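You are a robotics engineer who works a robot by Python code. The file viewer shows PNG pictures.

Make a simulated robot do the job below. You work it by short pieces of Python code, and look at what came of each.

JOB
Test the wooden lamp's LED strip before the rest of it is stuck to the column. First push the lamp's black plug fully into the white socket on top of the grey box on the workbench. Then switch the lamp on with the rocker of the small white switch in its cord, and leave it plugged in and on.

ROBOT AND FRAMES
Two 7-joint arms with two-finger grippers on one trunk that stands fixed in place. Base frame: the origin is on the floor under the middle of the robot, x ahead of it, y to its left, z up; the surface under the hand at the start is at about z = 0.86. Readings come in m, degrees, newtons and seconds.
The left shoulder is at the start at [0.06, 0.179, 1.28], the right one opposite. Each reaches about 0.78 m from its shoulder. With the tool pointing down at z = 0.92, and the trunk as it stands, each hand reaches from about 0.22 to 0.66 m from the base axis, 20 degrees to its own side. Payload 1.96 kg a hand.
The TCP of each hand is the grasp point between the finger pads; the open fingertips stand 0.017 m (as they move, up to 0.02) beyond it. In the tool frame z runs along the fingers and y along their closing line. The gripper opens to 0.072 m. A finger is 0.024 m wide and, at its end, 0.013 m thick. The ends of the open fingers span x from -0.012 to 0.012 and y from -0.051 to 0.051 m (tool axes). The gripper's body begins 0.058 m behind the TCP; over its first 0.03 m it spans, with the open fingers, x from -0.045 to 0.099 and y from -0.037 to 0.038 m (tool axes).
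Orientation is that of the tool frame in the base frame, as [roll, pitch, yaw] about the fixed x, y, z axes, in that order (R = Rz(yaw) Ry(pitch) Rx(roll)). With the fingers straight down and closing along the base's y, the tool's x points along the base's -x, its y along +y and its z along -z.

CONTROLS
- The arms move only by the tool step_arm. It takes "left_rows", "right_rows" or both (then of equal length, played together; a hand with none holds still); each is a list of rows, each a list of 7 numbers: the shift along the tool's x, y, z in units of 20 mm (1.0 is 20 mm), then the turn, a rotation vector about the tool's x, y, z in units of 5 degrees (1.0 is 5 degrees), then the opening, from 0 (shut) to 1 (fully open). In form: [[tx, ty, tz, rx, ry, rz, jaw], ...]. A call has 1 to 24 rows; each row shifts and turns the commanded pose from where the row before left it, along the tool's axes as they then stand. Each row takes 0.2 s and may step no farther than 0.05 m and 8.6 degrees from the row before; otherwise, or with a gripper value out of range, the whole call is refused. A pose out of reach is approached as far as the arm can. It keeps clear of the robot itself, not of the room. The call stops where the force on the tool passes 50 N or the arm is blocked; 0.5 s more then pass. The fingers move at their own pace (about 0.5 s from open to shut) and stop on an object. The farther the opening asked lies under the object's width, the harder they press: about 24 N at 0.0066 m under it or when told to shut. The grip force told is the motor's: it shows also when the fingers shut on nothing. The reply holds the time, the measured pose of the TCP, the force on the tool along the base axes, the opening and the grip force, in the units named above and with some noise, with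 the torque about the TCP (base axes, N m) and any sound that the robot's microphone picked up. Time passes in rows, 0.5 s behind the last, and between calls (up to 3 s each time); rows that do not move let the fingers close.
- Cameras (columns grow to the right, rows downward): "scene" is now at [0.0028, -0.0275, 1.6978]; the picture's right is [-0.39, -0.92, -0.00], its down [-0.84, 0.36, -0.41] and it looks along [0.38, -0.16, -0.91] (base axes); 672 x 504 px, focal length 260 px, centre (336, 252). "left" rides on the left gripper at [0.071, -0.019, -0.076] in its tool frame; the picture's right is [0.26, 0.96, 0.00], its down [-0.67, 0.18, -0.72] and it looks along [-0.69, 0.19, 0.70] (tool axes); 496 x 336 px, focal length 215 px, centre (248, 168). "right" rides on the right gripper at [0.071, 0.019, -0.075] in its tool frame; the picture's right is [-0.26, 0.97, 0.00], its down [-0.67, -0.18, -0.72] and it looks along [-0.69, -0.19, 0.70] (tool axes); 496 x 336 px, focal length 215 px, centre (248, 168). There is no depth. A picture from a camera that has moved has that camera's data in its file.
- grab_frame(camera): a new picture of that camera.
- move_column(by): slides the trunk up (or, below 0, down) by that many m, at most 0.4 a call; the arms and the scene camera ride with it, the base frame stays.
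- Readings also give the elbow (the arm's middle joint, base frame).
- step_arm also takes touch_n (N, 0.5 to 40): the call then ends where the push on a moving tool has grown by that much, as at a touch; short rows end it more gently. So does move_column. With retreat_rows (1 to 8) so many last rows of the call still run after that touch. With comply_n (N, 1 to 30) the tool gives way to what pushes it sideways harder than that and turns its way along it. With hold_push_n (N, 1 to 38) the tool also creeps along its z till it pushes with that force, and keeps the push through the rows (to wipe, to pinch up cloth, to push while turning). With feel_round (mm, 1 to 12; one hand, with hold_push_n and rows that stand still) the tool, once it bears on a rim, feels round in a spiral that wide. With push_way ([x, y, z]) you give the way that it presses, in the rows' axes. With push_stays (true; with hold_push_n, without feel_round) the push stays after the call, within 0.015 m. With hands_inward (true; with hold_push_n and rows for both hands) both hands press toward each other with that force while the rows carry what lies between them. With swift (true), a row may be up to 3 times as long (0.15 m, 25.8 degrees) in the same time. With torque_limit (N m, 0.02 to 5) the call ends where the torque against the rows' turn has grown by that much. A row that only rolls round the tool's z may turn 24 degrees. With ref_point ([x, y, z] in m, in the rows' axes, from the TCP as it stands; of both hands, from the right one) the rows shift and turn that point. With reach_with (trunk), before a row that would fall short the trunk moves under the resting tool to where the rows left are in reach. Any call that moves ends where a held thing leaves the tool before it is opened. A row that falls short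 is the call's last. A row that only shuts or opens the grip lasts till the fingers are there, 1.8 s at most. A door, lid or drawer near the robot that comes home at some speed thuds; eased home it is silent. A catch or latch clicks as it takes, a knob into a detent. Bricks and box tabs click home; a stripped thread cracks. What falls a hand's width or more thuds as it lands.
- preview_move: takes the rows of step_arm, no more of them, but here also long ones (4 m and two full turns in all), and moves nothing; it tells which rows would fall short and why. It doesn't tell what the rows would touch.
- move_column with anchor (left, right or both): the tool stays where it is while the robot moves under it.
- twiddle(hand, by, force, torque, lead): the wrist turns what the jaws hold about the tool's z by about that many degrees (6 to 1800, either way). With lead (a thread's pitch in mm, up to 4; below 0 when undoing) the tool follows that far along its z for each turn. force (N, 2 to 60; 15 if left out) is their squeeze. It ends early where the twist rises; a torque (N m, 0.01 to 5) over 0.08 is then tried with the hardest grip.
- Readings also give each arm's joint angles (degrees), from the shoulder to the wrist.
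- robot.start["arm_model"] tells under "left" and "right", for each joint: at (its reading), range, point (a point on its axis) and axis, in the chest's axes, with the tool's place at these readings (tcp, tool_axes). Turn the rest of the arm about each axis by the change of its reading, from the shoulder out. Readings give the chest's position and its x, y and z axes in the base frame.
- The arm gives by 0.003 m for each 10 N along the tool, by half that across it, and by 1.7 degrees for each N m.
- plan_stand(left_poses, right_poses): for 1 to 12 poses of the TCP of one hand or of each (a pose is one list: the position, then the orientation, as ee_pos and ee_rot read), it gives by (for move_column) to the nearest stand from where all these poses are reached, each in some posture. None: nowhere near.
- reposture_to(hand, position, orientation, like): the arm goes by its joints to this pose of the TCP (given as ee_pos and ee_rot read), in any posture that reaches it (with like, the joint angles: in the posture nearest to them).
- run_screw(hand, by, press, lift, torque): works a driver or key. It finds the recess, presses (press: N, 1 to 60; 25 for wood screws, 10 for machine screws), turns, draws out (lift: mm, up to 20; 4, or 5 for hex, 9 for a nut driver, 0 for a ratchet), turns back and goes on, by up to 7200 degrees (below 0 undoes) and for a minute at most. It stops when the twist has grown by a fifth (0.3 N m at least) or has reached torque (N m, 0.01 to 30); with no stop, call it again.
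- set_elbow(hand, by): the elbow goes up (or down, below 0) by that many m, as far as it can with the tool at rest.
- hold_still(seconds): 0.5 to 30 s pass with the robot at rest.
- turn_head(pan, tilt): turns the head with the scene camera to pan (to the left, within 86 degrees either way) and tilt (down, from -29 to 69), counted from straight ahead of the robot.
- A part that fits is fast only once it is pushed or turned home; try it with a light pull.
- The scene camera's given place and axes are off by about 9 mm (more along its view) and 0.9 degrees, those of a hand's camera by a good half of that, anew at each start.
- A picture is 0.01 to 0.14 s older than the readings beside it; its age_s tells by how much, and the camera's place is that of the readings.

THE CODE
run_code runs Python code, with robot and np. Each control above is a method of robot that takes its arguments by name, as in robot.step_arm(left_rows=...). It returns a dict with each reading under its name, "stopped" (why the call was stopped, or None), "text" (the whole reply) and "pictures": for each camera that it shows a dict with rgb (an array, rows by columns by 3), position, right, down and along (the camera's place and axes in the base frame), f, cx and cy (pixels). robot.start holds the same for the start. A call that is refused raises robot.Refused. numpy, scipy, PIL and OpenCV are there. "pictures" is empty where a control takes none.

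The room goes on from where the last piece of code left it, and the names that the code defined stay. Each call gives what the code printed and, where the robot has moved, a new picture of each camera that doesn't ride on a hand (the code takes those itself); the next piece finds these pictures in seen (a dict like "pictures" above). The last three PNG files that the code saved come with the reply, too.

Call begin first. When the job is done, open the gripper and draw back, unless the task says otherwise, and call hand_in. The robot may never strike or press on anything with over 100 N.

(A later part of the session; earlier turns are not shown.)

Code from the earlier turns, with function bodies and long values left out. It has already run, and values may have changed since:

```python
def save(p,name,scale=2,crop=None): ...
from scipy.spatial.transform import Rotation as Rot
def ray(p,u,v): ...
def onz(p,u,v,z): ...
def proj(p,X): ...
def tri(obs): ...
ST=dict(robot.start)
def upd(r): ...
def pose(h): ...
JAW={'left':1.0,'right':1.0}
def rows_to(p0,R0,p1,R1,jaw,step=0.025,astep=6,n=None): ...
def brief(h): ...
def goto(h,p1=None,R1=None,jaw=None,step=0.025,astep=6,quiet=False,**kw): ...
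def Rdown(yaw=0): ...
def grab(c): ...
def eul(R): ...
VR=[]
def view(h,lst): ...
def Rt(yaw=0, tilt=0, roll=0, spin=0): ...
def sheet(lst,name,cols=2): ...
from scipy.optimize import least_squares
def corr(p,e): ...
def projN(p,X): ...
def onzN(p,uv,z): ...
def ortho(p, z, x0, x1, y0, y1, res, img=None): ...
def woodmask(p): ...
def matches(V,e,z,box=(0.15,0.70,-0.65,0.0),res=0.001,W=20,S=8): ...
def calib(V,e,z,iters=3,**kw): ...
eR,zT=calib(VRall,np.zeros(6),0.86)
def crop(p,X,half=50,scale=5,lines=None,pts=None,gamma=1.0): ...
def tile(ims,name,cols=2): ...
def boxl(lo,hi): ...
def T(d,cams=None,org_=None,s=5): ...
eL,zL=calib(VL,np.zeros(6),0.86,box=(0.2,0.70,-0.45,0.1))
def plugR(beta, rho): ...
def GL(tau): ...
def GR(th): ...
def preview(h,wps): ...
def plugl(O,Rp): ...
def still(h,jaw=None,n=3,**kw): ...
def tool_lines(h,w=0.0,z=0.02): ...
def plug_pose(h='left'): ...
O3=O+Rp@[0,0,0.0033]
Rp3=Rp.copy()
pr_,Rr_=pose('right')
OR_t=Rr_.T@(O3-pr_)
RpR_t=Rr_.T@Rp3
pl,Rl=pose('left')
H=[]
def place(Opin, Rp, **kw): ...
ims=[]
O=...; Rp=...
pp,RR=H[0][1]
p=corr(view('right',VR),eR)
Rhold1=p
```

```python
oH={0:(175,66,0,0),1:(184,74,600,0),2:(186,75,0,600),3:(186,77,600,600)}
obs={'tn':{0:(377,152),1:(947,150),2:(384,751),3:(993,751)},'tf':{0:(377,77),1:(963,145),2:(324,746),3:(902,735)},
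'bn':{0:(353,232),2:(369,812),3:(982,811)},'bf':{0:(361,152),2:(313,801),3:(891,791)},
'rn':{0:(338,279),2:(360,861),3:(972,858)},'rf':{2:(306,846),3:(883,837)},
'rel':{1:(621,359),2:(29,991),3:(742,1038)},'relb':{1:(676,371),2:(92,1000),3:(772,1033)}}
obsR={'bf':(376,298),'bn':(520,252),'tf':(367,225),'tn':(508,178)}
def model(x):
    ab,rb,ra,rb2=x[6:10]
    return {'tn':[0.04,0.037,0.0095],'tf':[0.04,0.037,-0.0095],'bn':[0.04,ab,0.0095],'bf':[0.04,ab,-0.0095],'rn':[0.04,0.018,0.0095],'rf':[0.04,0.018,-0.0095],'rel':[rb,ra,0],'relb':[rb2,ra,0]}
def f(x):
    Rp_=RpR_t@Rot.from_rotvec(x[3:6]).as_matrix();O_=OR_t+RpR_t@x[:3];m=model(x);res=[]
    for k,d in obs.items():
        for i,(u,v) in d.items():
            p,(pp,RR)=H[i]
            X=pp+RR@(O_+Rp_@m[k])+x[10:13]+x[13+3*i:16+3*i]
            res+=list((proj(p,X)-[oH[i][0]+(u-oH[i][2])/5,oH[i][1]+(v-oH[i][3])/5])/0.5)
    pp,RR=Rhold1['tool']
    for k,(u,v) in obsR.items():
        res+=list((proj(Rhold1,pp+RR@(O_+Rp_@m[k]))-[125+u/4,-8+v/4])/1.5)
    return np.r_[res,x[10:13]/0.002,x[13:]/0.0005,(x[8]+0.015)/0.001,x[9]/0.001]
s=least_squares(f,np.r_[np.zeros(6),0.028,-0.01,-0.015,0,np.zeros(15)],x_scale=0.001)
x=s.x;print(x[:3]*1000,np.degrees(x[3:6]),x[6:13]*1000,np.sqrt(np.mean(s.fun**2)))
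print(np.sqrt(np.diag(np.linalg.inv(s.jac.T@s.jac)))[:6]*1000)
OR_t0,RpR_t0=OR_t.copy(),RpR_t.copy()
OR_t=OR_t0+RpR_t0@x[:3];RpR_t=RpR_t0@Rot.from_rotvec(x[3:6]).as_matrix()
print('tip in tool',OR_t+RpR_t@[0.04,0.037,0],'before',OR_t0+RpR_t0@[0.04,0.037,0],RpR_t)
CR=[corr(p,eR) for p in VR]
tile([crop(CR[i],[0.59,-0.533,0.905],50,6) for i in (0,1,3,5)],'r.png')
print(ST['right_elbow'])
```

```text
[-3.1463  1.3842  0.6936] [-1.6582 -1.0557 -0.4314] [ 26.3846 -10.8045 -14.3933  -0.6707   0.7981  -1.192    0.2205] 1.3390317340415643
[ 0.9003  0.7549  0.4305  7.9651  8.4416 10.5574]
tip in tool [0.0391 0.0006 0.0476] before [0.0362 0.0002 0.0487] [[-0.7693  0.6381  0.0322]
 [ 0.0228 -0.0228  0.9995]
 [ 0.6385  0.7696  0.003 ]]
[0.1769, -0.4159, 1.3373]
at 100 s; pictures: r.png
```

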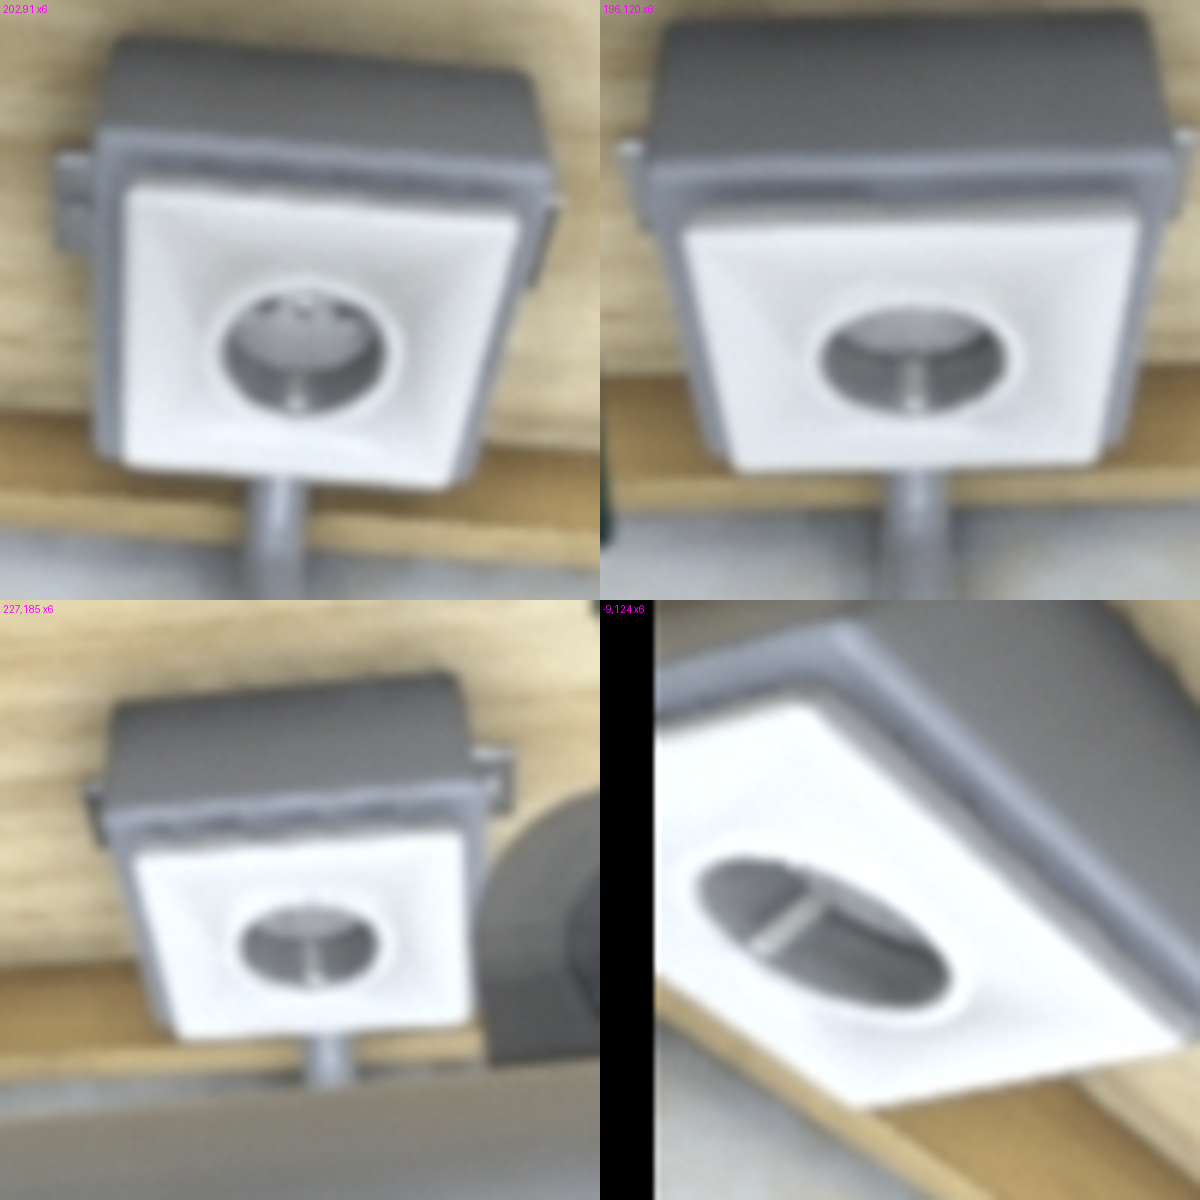

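```python
oS={0:(202,91,0,0),1:(196,120,600,0),3:(227,185,0,600),5:(-9,124,600,600)}
cs=[T(d,CR,oS,6) for d in [{0:(128,186),1:(683,230),3:(133,856),5:(803,700)},{0:(520,217),1:(1139,220),3:(463,831),5:(1186,1043)},{0:(451,490),1:(1098,464),3:(473,1021),5:(860,1110)},{0:(123,464),1:(735,472),3:(178,1040)}]]
for c in cs: print(c)
C4=np.array([c[0] for c in cs]);print(C4.mean(0))
d=(C4[1]-C4[0])+(C4[2]-C4[3]);print('az c',np.degrees(np.arctan2(d[1],d[0])),np.linalg.norm(d)/2)
d=(C4[3]-C4[0])+(C4[2]-C4[1]);print('az b',np.degrees(np.arctan2(d[1],d[0])),np.linalg.norm(d)/2)
cc=T({0:(304,352),1:(913,359),3:(309,946),5:(822,931)},CR,oS,6);print('recess',cc)
for z in (0.889,0.891,0.893):
    print(onz(CR[0],202+267/6,91+309/6,z),onz(CR[0],202+345/6,91+313/6,z))
SK=cc[0].copy();bS=-45
def sockl(SK,bS):
    Rs=plugR(bS,0);th=np.linspace(0,2*np.pi,40);L=[]
    for dz in(0,-0.0175): L.append([SK+Rs@[0.019*np.cos(t),0.019*np.sin(t),dz] for t in th])
    for c in(-0.0095,0.0095): L.append([SK+Rs@[0.0025*np.cos(t),c+0.0025*np.sin(t),-0.0175] for t in th])
    L.append([SK+Rs@[0.04*a,0.04*b,C4[:,2].mean()-SK[2]] for a,b in[(1,1),(1,-1),(-1,-1),(-1,1),(1,1)]])
    return L
tile([crop(CR[i],[0.59,-0.533,0.905],50,6,sockl(SK,bS)) for i in (0,1,3,5)],'r.png')
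```

```text
(array([ 0.5399, -0.5408,  0.9091]), np.float64(0.5907341378794229))
(array([ 0.5989, -0.4816,  0.9094]), np.float64(0.782263914984398))
(array([ 0.6608, -0.5414,  0.909 ]), np.float64(0.5089158920672503))
(array([ 0.5983, -0.5997,  0.9109]), np.float64(0.708163597702594))
[ 0.5995 -0.5408  0.9096]
az c 44.06225983940832 0.08451131265479957
az b -44.595337402659304 0.08450386958350506
recess (array([ 0.5994, -0.5417,  0.9094]), np.float64(1.574771757912771))
[ 0.5965 -0.55    0.889 ] [ 0.6098 -0.5357  0.889 ]
[ 0.5953 -0.5489  0.891 ] [ 0.6085 -0.5347  0.891 ]
[ 0.594  -0.5478  0.893 ] [ 0.6071 -0.5338  0.893 ]
at 100 s; pictures: r.png
```

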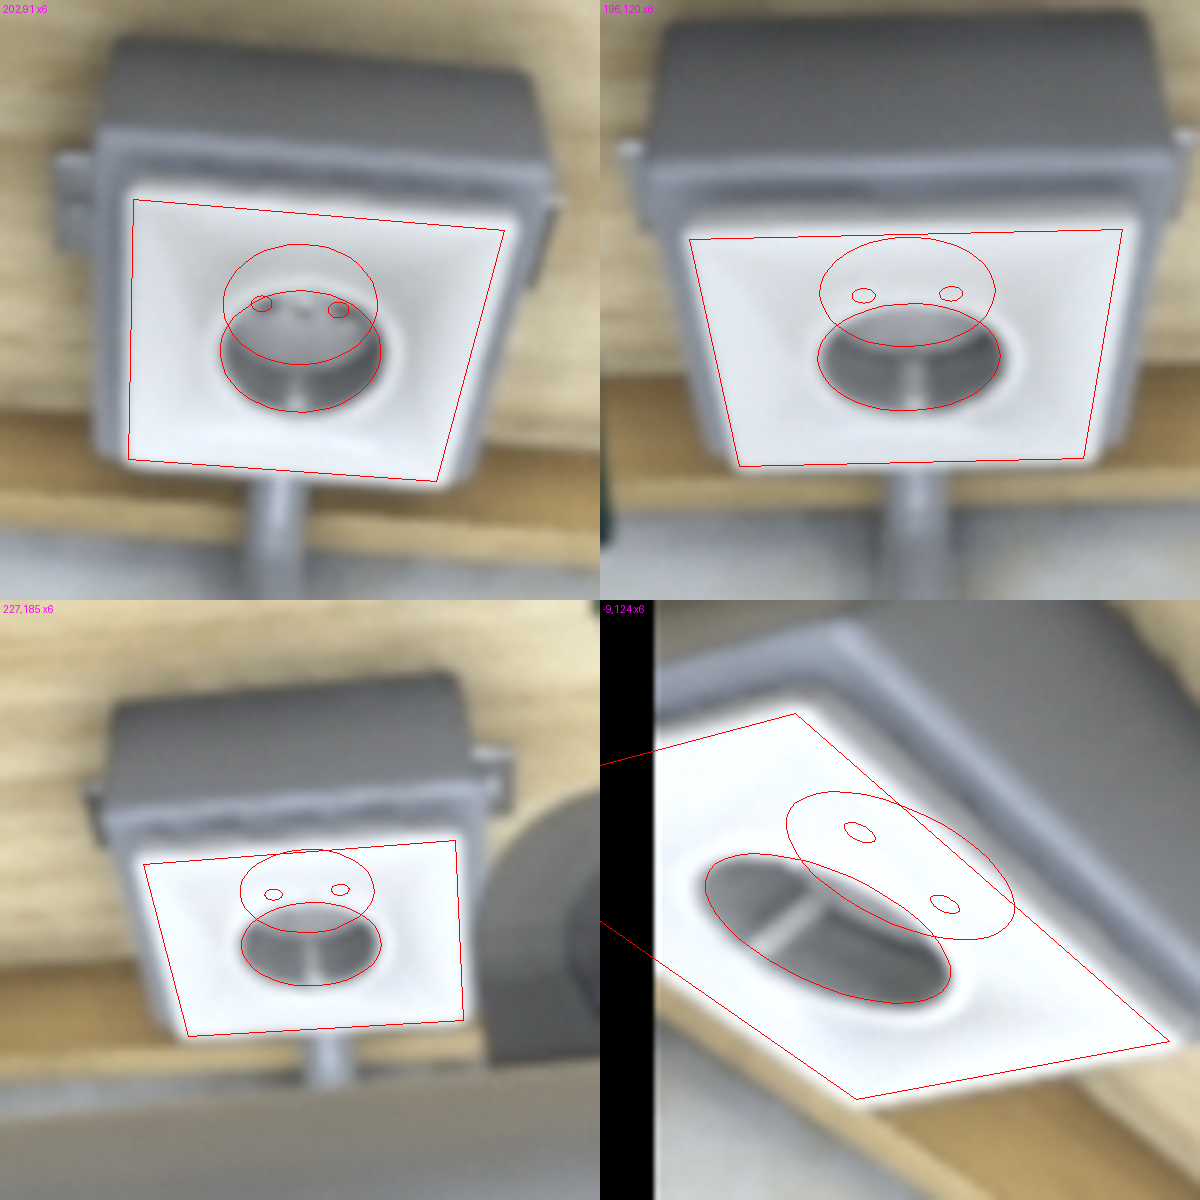

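```python
SK=np.array([0.5998,-0.5411,0.9095]);bS=-45.3
RpR_t=RpR_t@Rot.from_rotvec([np.radians(0.6),np.radians(0.6),0]).as_matrix()
OR_t=np.array([0.0391,0.0006,0.0476])-RpR_t@[0.04,0.037,0]
RpS=plugR(bS,90)
r=place(np.array([0.49,-0.40,0.975]),RpS,step=0.012,astep=4)
r=upd(robot.set_elbow(hand='right',by=0.08));brief('right');print(ST['right_elbow'],r['text'][:200])
def toolpose(Opin,Rp):
    RR=Rp@RpR_t.T;return Opin-RR@(OR_t+RpR_t@np.array([0.04,0.037,0])),RR
preview('right',[toolpose(SK+[0,0,0.03],RpS),toolpose(SK+[0,0,-0.04],RpS)])
S2=grab('scene')
print([onz(S2,u,v,1.18) for u,v in[(205,345),(365,277),(445,392)]])
save(grab('left'),'l.png')
```

```text
right pos [0.4892, -0.3997, 1.0364] rot [179.1, 40.0, 132.9] F [-0.7, -0.4, -0.6] T [0.02, -0.01, -0.03] open 0.0379 grip 23.5 J [75.1, 73.0, 61.9, 112.9, 48.7, -58.3, -75.3] stopped None
right pos [0.4886, -0.4006, 1.0365] rot [179.0, 40.0, 132.9] F [-0.2, -0.2, -1.1] T [0.02, -0.03, -0.03] open 0.0379 grip 23.7 J [59.2, 54.2, 42.2, 113.2, 55.0, -42.1, -58.8] stopped None
[0.1981, -0.3707, 1.4165] time_s: 103.7
left_ee_pos: [0.3917, -0.2041, 1.0037]
left_ee_rot: [179.7, 58.2, 94.6]
left_wrist_force: [0.5, 0.1, 0.5]
left_torque: [0.01, 0.0, 0.0]
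left_opening: 0.0719
left_grasp_force: 0.0
left_jo
right every row is in reach
[array([0.1385, 0.183 , 1.18  ]), array([ 0.1426, -0.1523,  1.18  ]), array([-0.104 , -0.1899,  1.18  ])]
at 104 s; pictures: scene, l.png
```

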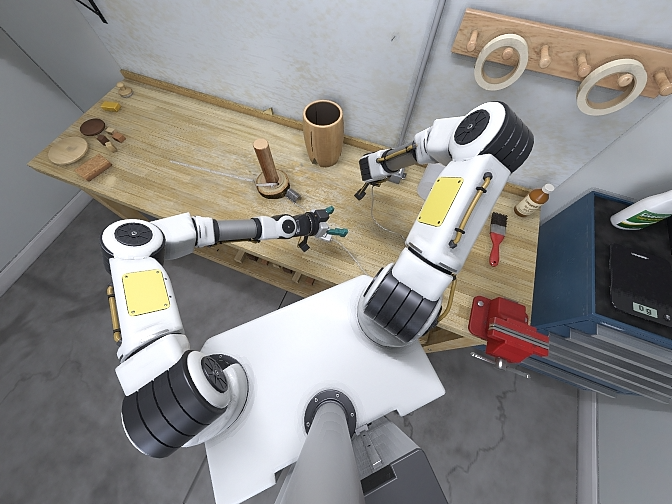

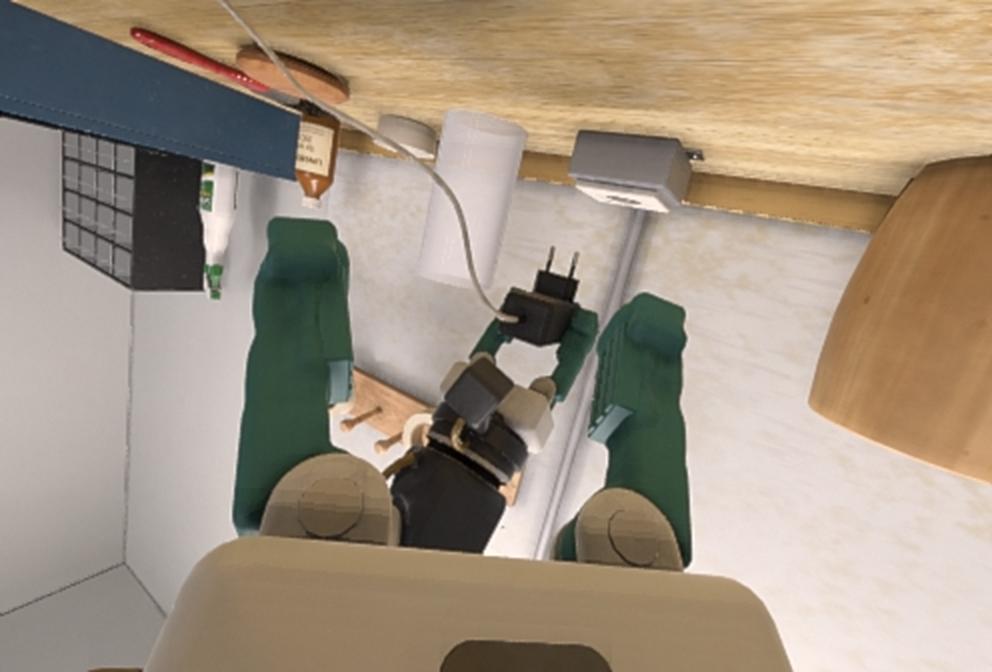

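```python
r=upd(robot.move_column(by=-0.06,anchor='both'));brief('right');brief('left')
r=upd(robot.set_elbow(hand='right',by=0.04));print(ST['right_elbow'])
r=place(SK+[-0.02,0.02,0.04],RpS,step=0.012,astep=4)
r=goto('left',[0.53,-0.29,1.0],Rt(-78,55),step=0.015,astep=4)
r=place(SK+[0,0,0.015],RpS,step=0.006,astep=4,touch_n=3)
def look(name='r.png',half=75,sc=4,ov=True):
    O,Rp=plug_pose('right')
    tip=O+Rp@[0.04,0.037,0]
    print('tip-SK (b,c,z) mm',plugR(bS,0).T@(tip-SK)*1000,'rot err',np.degrees(Rot.from_matrix(RpS.T@Rp).as_rotvec()))
    a=corr(grab('right'),eR);b=corr(grab('left'),eL)
    L=(plugl(O,Rp)[-2:]+sockl(SK,bS)) if ov else None
    tile([crop(a,SK+[0,0,0.005],half,sc,L,gamma=0.8),crop(a,SK+[0,0,0.005],half,sc,None,gamma=0.8),crop(b,SK+[0,0,0.015],half//2,sc*2,L and plugl(O,Rp)+sockl(SK,bS)),crop(b,SK+[0,0,0.015],half//2,sc*2,None)],name)
    return a,b
a,b=look(half=74)
save(b,'l.png')
```

```text
right pos [0.4887, -0.4004, 1.0367] rot [179.0, 40.0, 133.0] F [-0.5, 0.5, -1.0] T [0.01, -0.01, 0.01] open 0.0379 grip 24.4 J [61.8, 43.2, 46.0, 116.0, 68.0, -38.4, -67.2] stopped None
left pos [0.3937, -0.2048, 1.0031] rot [179.7, 58.2, 94.6] F [-0.1, -1.3, -0.2] T [0.01, 0.03, 0.01] open 0.0719 grip 0.2 J [14.9, 75.7, 59.5, 106.7, -46.2, -1.4, -37.0] stopped None
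[0.2069, -0.2799, 1.4248]
right pos [0.5798, -0.523, 1.012] rot [179.0, 39.8, 133.4] F [-0.5, 0.6, -0.2] T [0.01, 0.01, 0.02] open 0.0379 grip 24.1 J [45.3, 59.5, 22.7, 74.3, 103.1, -22.8, -107.0] stopped None
left pos [0.5301, -0.291, 1.0001] rot [-179.5, 54.9, 102.3] F [0.3, 0.7, 0.9] T [0.01, -0.01, -0.03] open 0.0719 grip 0.0 J [-7.6, 92.1, 70.2, 55.0, -42.9, 23.0, -44.5] stopped None
right pos [0.5987, -0.5387, 0.9869] rot [179.1, 39.8, 133.4] F [0.1, -0.4, -0.8] T [-0.05, -0.02, 0.0] open 0.0379 grip 24.0 J [45.3, 68.4, 25.4, 62.7, 105.6, -24.8, -114.6] stopped None
tip-SK (b,c,z) mm [-2.0296  2.244  15.8132] rot err [-0.0191  0.0171 -0.1275]
at 115 s; pictures: scene, r.png, l.png
```

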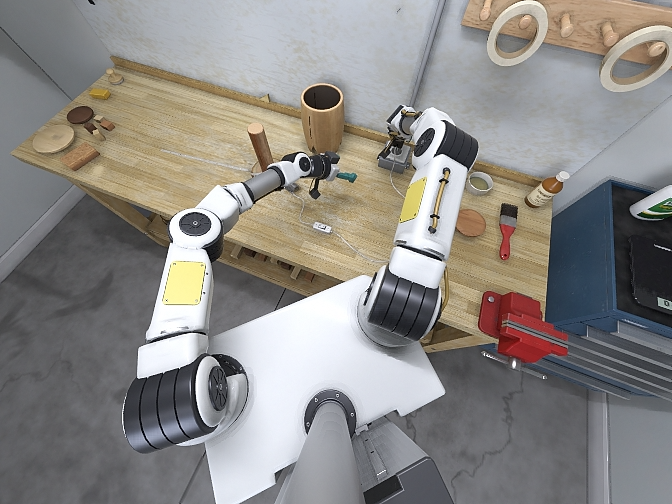

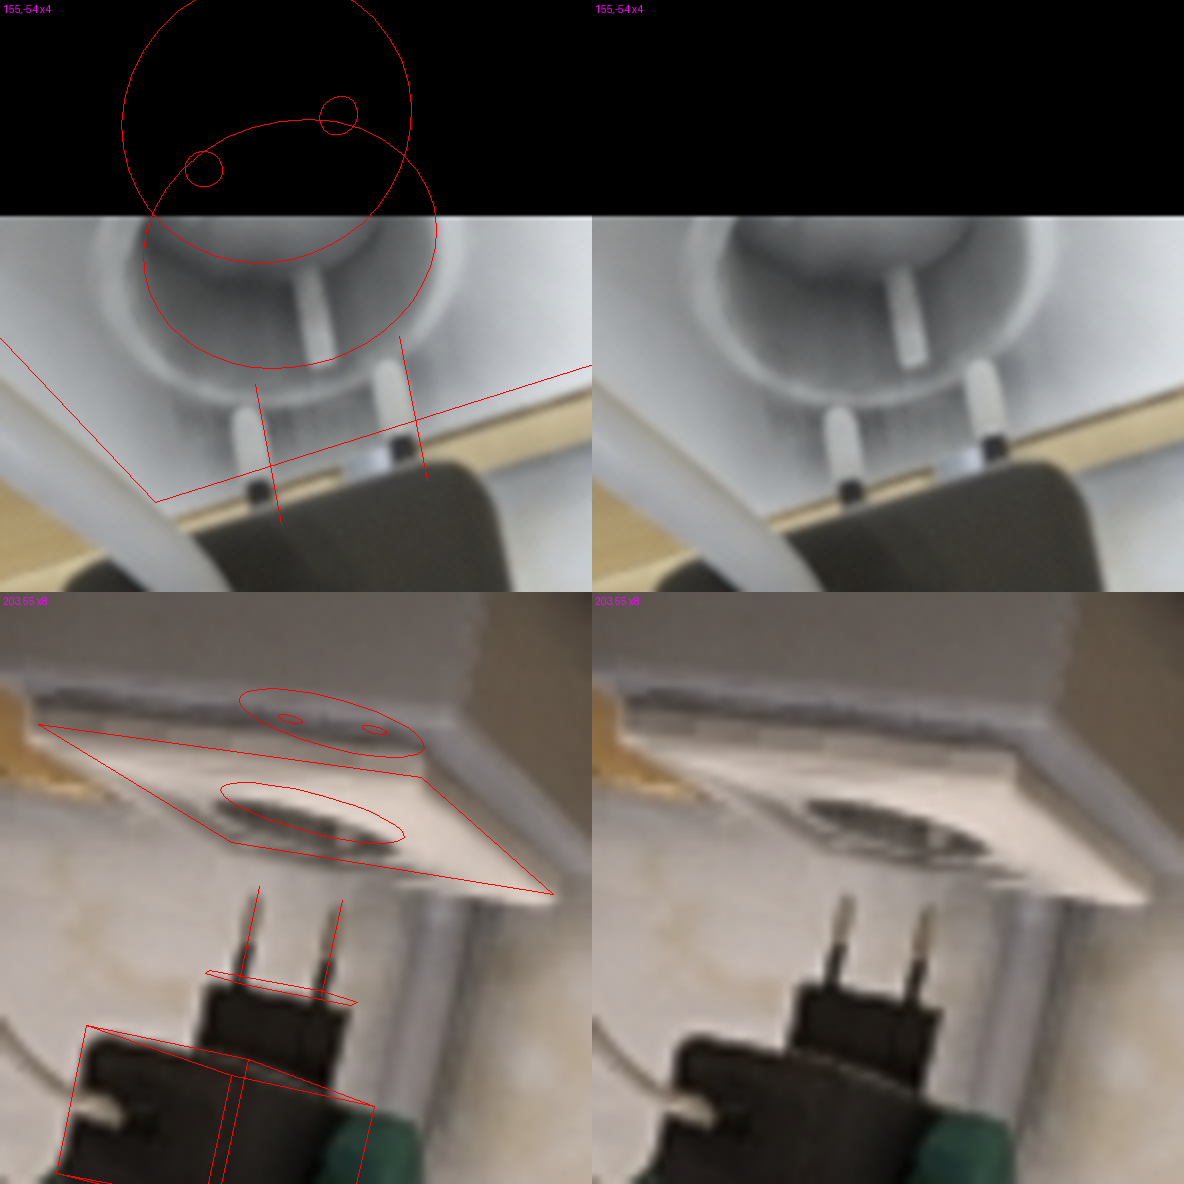

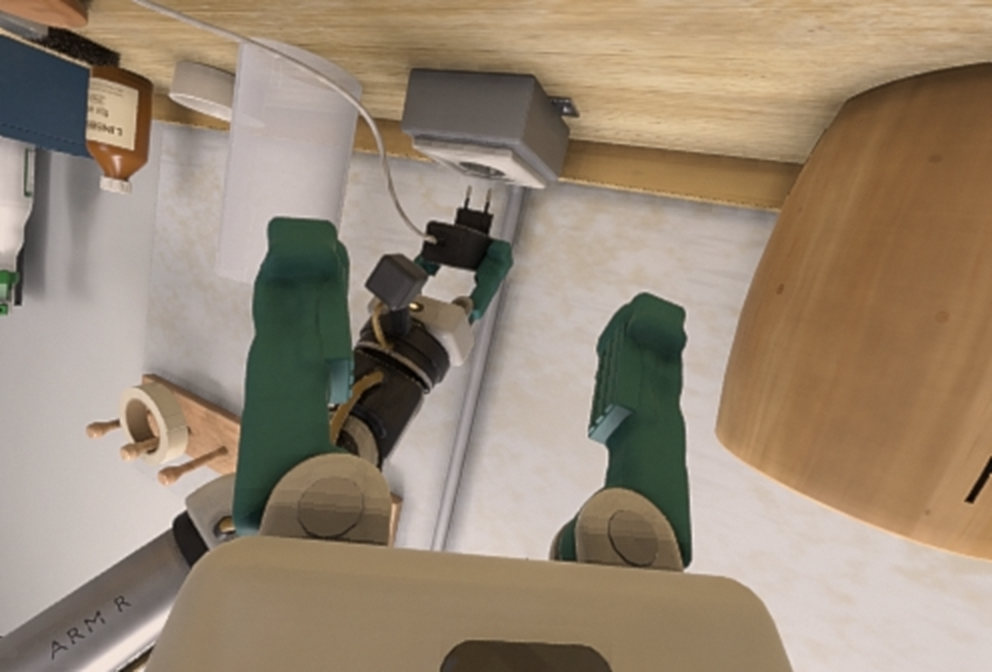

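```python
r=place(SK+[0,0,0.006],RpS,step=0.004,touch_n=3)
r=place(SK+[0,0,0.0],RpS,step=0.003,touch_n=3)
a,b=look(half=74)
```

```text
right pos [0.5972, -0.5445, 0.9763] rot [179.3, 39.3, 133.6] F [0.2, 1.9, -0.6] T [-0.03, 0.0, 0.01] open 0.0379 grip 23.9 J [45.6, 70.4, 25.8, 60.7, 105.9, -24.9, -116.2] stopped None
right pos [0.6, -0.5411, 0.9709] rot [179.0, 39.8, 133.5] F [-0.4, 0.6, -1.1] T [-0.03, 0.0, 0.01] open 0.0379 grip 24.2 J [44.7, 71.0, 24.8, 60.5, 104.8, -24.1, -114.1] stopped None
tip-SK (b,c,z) mm [ 0.5885  1.5637 -0.185 ] rot err [ 0.0579 -0.1468 -0.1292]
at 117 s; pictures: scene, r.png
```

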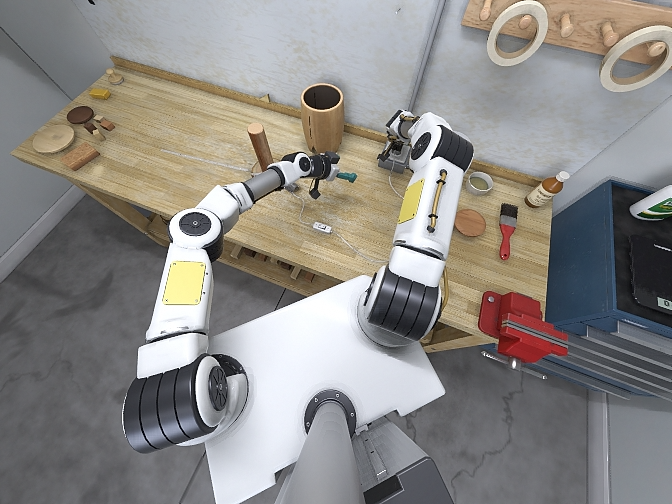

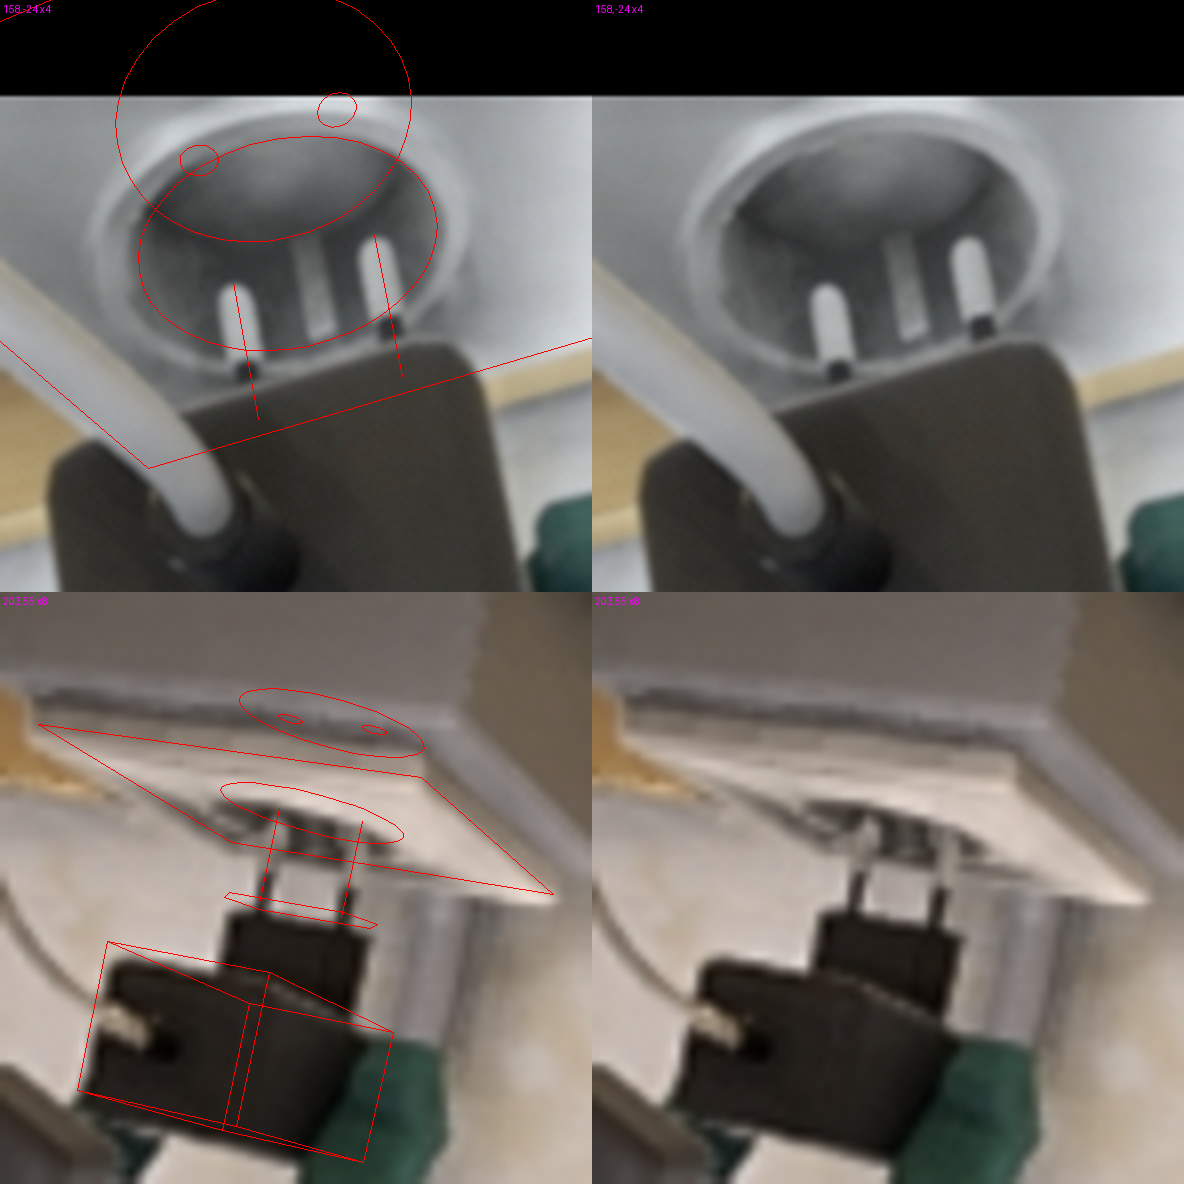

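```python
def settle(t=0.5):
    r=upd(robot.hold_still(seconds=t));return r
def tiperr():
    O,Rp=plug_pose('right');return plugR(bS,0).T@(O+Rp@[0.04,0.037,0]-SK)*1000
def nudge(d,n=None,rv=None,**kw):
    # d in mm along (b,c,z) of the socket; purely relative
    pp,RR=pose('right');dw=plugR(bS,0)@(np.array(d)/1000.)
    R1=RR if rv is None else Rot.from_rotvec(plugR(bS,0)@np.radians(rv)).as_matrix()@RR
    n=n or int(max(1,np.ceil(np.linalg.norm(d)/2)))
    r=upd(robot.step_arm(right_rows=rows_to(pp,RR,pp+dw,R1,JAW['right'],n=n),**kw))
    print('stopped',r['stopped'],'F',plugR(bS,0).T@ST['right_wrist_force'],'tip',tiperr())
    for l in r['text'].split('\n'):
        if not l.startswith(('left','right_','time','trunk','chest','head','right joints')): print('  >',l)
    s=settle()
    print('  settled tip',tiperr(),'F',plugR(bS,0).T@ST['right_mean force'],'T',plugR(bS,0).T@ST['right_torque'],'open',ST['right_opening'])
    return r
settle();e=tiperr();print(e)
nudge([-e[0],-e[1],-6],touch_n=3)
e=tiperr()
nudge([-e[0]*0.7,-e[1]*0.7,-13-e[2]],touch_n=3)
a,b=look(half=74)
```

```text
[ 0.5893  1.4223 -0.185 ]
stopped None F [-0.1444  0.5649  0.7   ] tip [-1.1655 -1.0618 -6.385 ]
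  settled tip [-1.1655 -1.0618 -5.985 ] F [ 0.1425 -0.2114 -0.68  ] T [-0.035  -0.0638  0.02  ] open 0.0379
stopped None F [ 0.6375 -0.2088  0.2   ] tip [  1.9383   0.3687 -12.585 ]
  settled tip [  1.9383   0.3687 -12.385 ] F [-0.1601 -0.4887 -0.66  ] T [-0.0141 -0.0001 -0.04  ] open 0.0379
tip-SK (b,c,z) mm [  1.9383   0.3687 -12.385 ] rot err [ 0.0579 -0.1468 -0.1292]
at 121 s; pictures: scene, r.png
```

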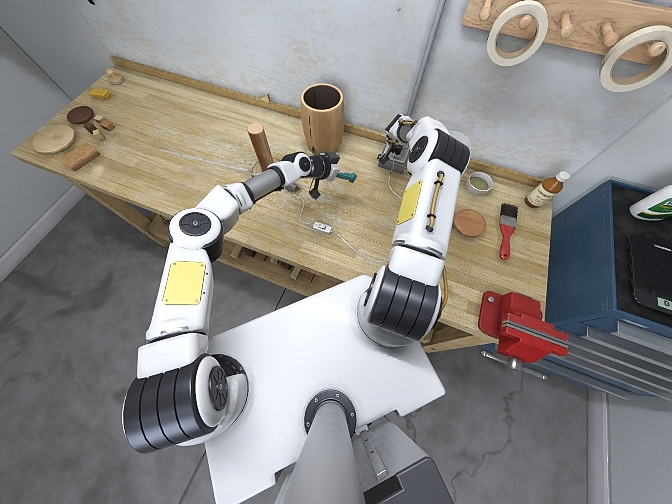

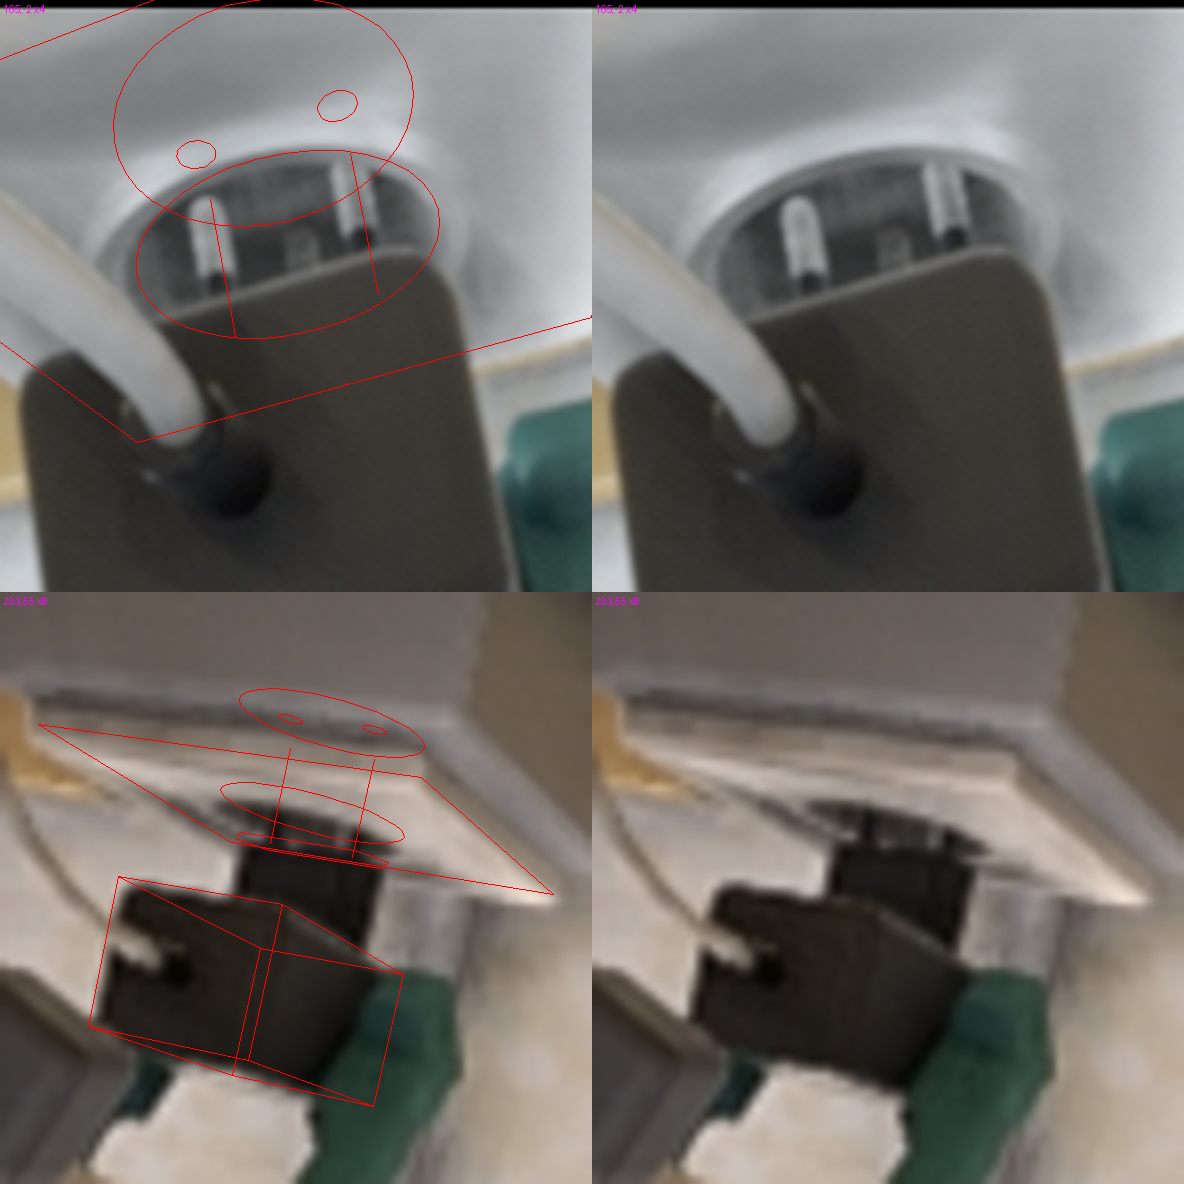

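```python
nudge([-1.2,-0.1,-2],touch_n=3)
e=tiperr()
nudge([-e[0]*0.4,-e[1]*0.4,-9],n=9,touch_n=4)
a,b=look(half=74)
```

```text
stopped None F [-0.7034 -0.7108  0.8   ] tip [  0.6715  -0.7693 -14.485 ]
  settled tip [  0.6004  -0.699  -14.485 ] F [ 0.0119  0.4243 -0.49  ] T [-0.0212 -0.0072 -0.01  ] open 0.0379
stopped stopped in row 4 (right hand): the force on the tool changed by as much as was asked; the commanded pose now lies on the row's line, as far along as the tool got F [-1.2669 -1.138   1.7   ] tip [ -1.5575  -0.8612 -14.9875]
  > stopped in row 4 (right hand): the force on the tool changed by as much as was asked; the commanded pose now lies on the row's line, as far along as the tool got
  settled tip [ -1.5575  -0.8612 -14.9875] F [-1.682  -1.5291  2.01  ] T [-0.0426  0.0422 -0.02  ] open 0.0379
tip-SK (b,c,z) mm [ -1.5575  -0.8612 -14.9875] rot err [-0.0168 -0.0829 -0.0276]
at 124 s; pictures: scene, r.png
```

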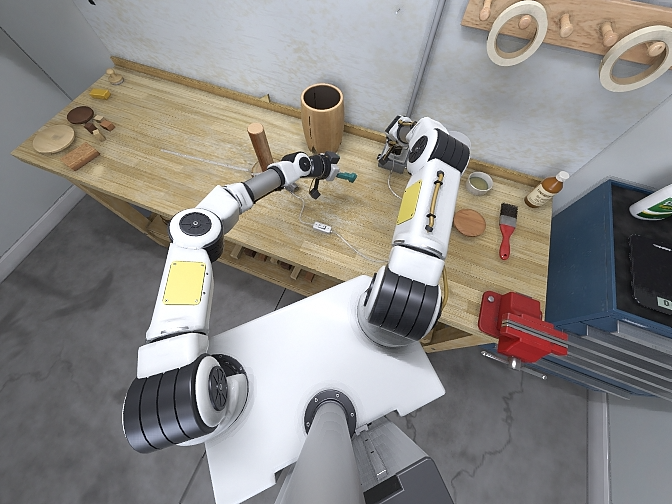

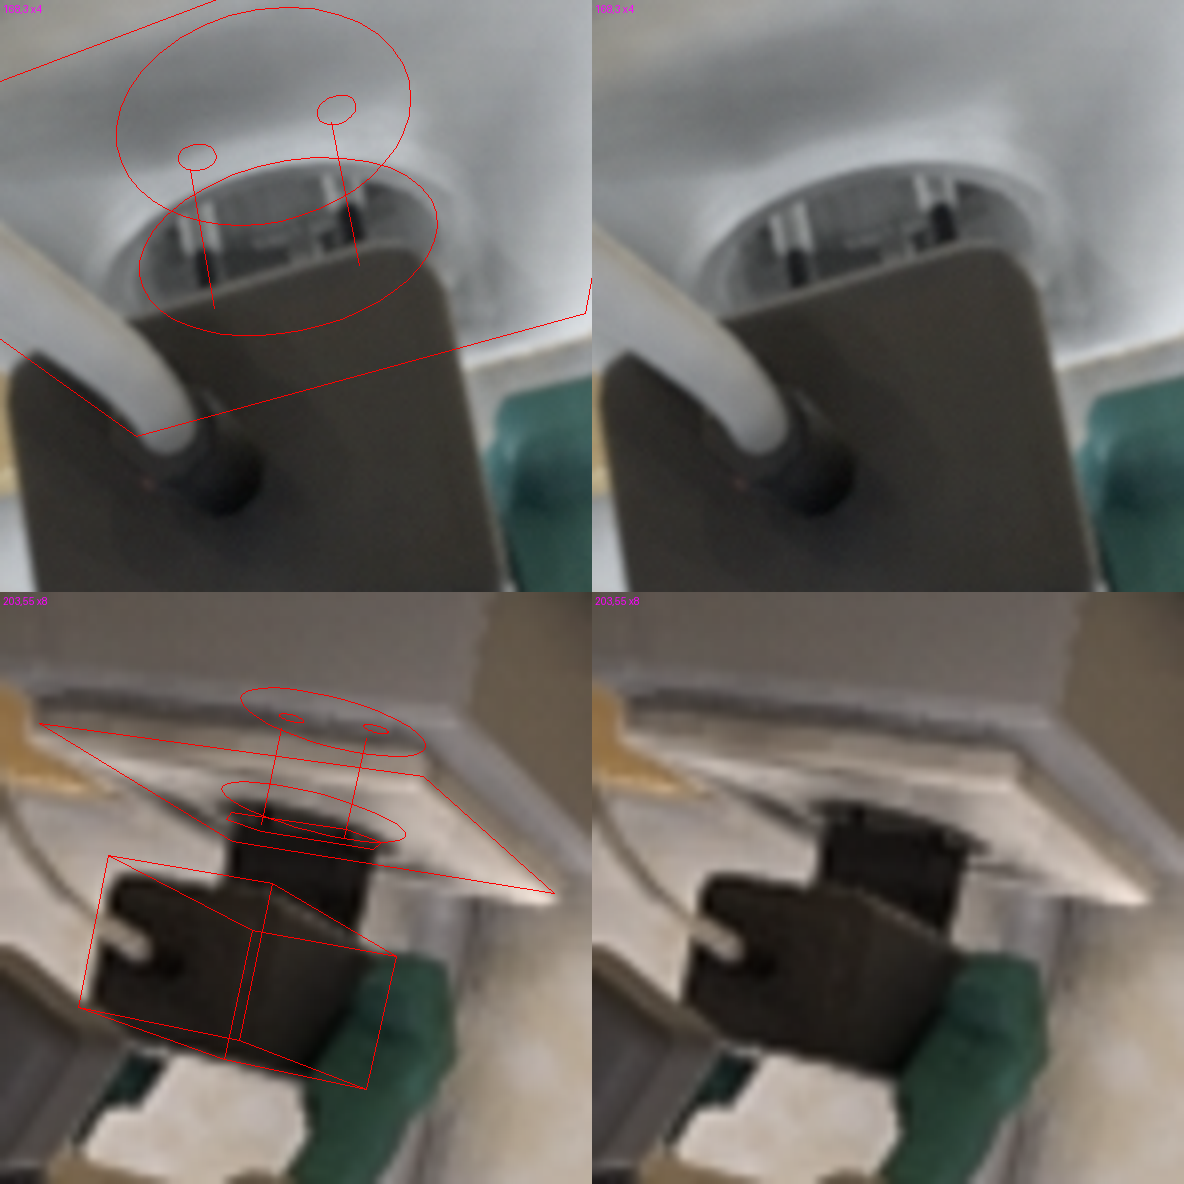

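```python
def report(r):
    for l in r['text'].split('\n'):
        if not l.startswith(('left','right_','time','trunk','chest','head','right joints')): print('  >',l)
    print('F',plugR(bS,0).T@ST['right_wrist_force'],'T',plugR(bS,0).T@ST['right_torque'],'tip',tiperr(),'open',ST['right_opening'])
way=[float(v) for v in pose('right')[1].T@np.array([0,0,-1.])]
r=upd(robot.step_arm(right_rows=[[0,0,0,0,0,0,0]]*5,hold_push_n=14,feel_round=4,push_way=way))
report(r)
settle();print('F',plugR(bS,0).T@ST['right_mean force'])
a,b=look(half=74)
```

```text
> the right tool went since the first touch: [0.0007, 0.0011, -0.0069]
  > stopped in row 5 (right hand): it sank and bears again, or is held from two sides; the commanded pose is now the measured one
F [-1.3446  0.2051  0.6   ] T [-0.0073  0.0495  0.02  ] tip [  0.3568  -0.2894 -22.9737] open 0.0379
F [-2.2845  0.0941  1.39  ]
tip-SK (b,c,z) mm [  0.3568  -0.2894 -22.9737] rot err [-0.3446 -0.1241 -1.2215]
at 133 s; pictures: scene, r.png
```

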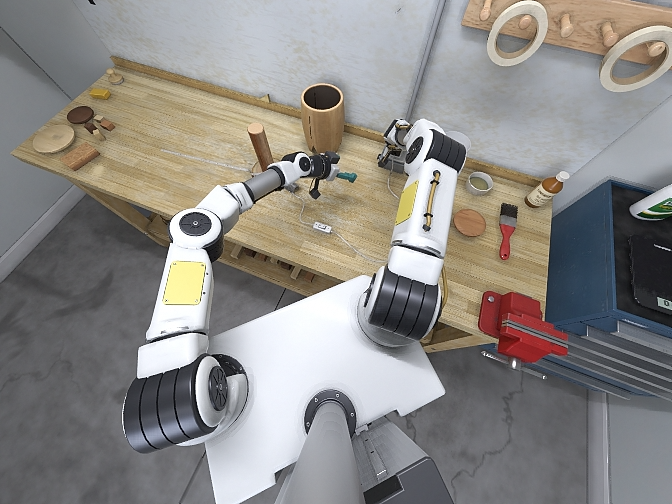

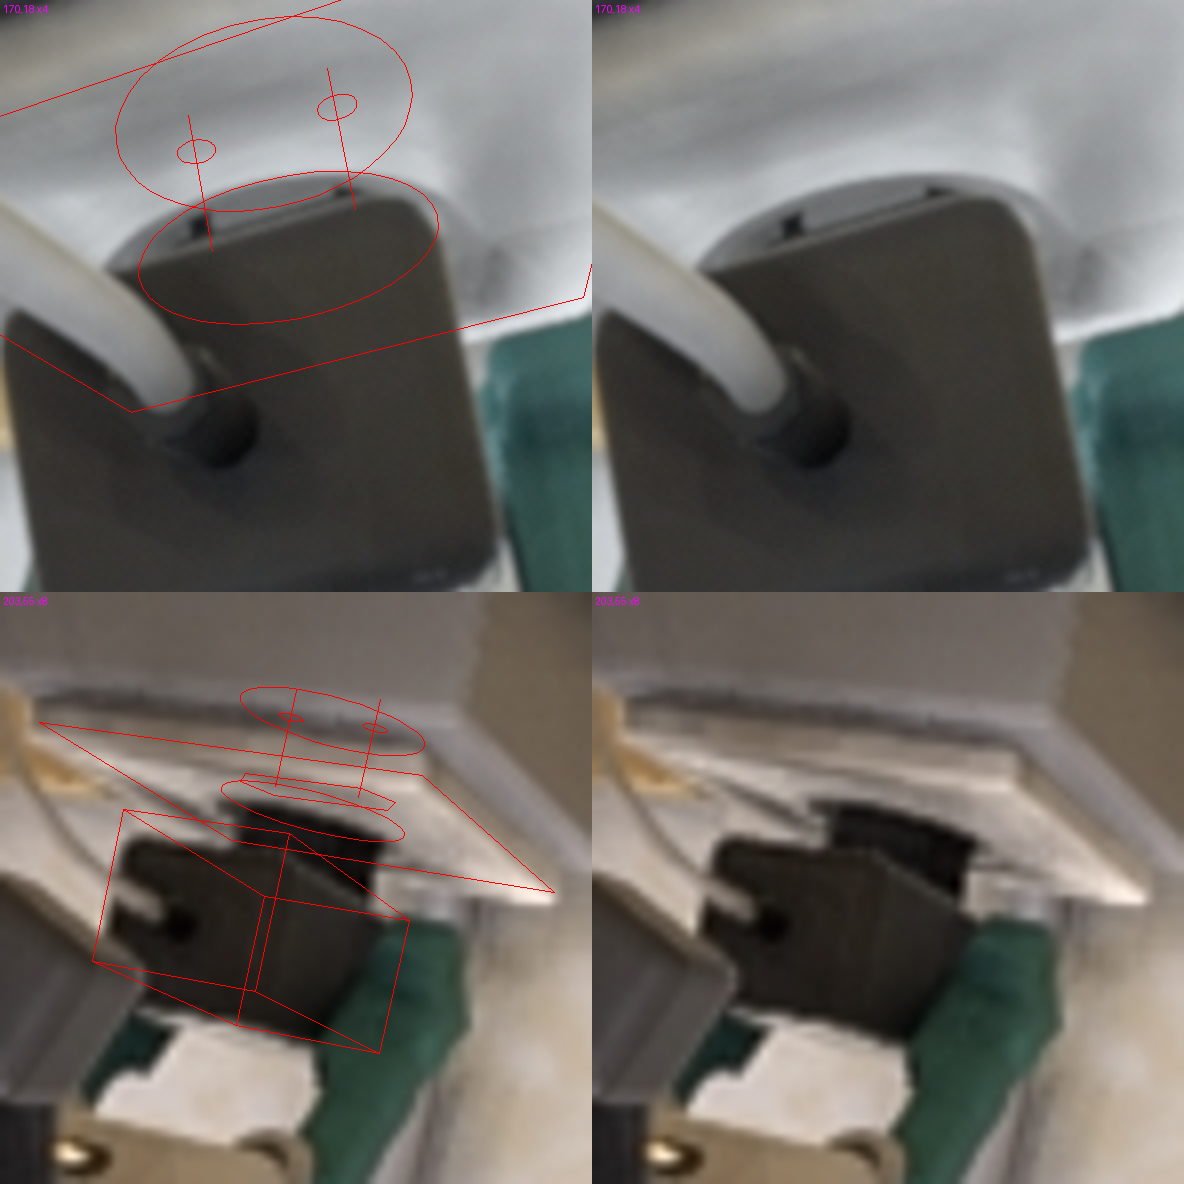

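```python
way=[float(v) for v in pose('right')[1].T@np.array([0,0,-1.])]
r=upd(robot.step_arm(right_rows=[[0,0,0,0,0,0,0]]*8,hold_push_n=26,push_way=way))
report(r)
settle();print('F',plugR(bS,0).T@ST['right_mean force'])
a,b=look(half=74)
```

```text
> heard: snap
F [-4.0256 -0.9403 20.9   ] T [-0.0561 -0.0851  0.06  ] tip [  0.3021  -0.4584 -34.5362] open 0.0379
F [-4.0018 -1.4423 20.59  ]
tip-SK (b,c,z) mm [  0.3021  -0.4584 -34.5362] rot err [-0.3634 -0.0212 -2.2211]
at 135 s; pictures: scene, r.png
```

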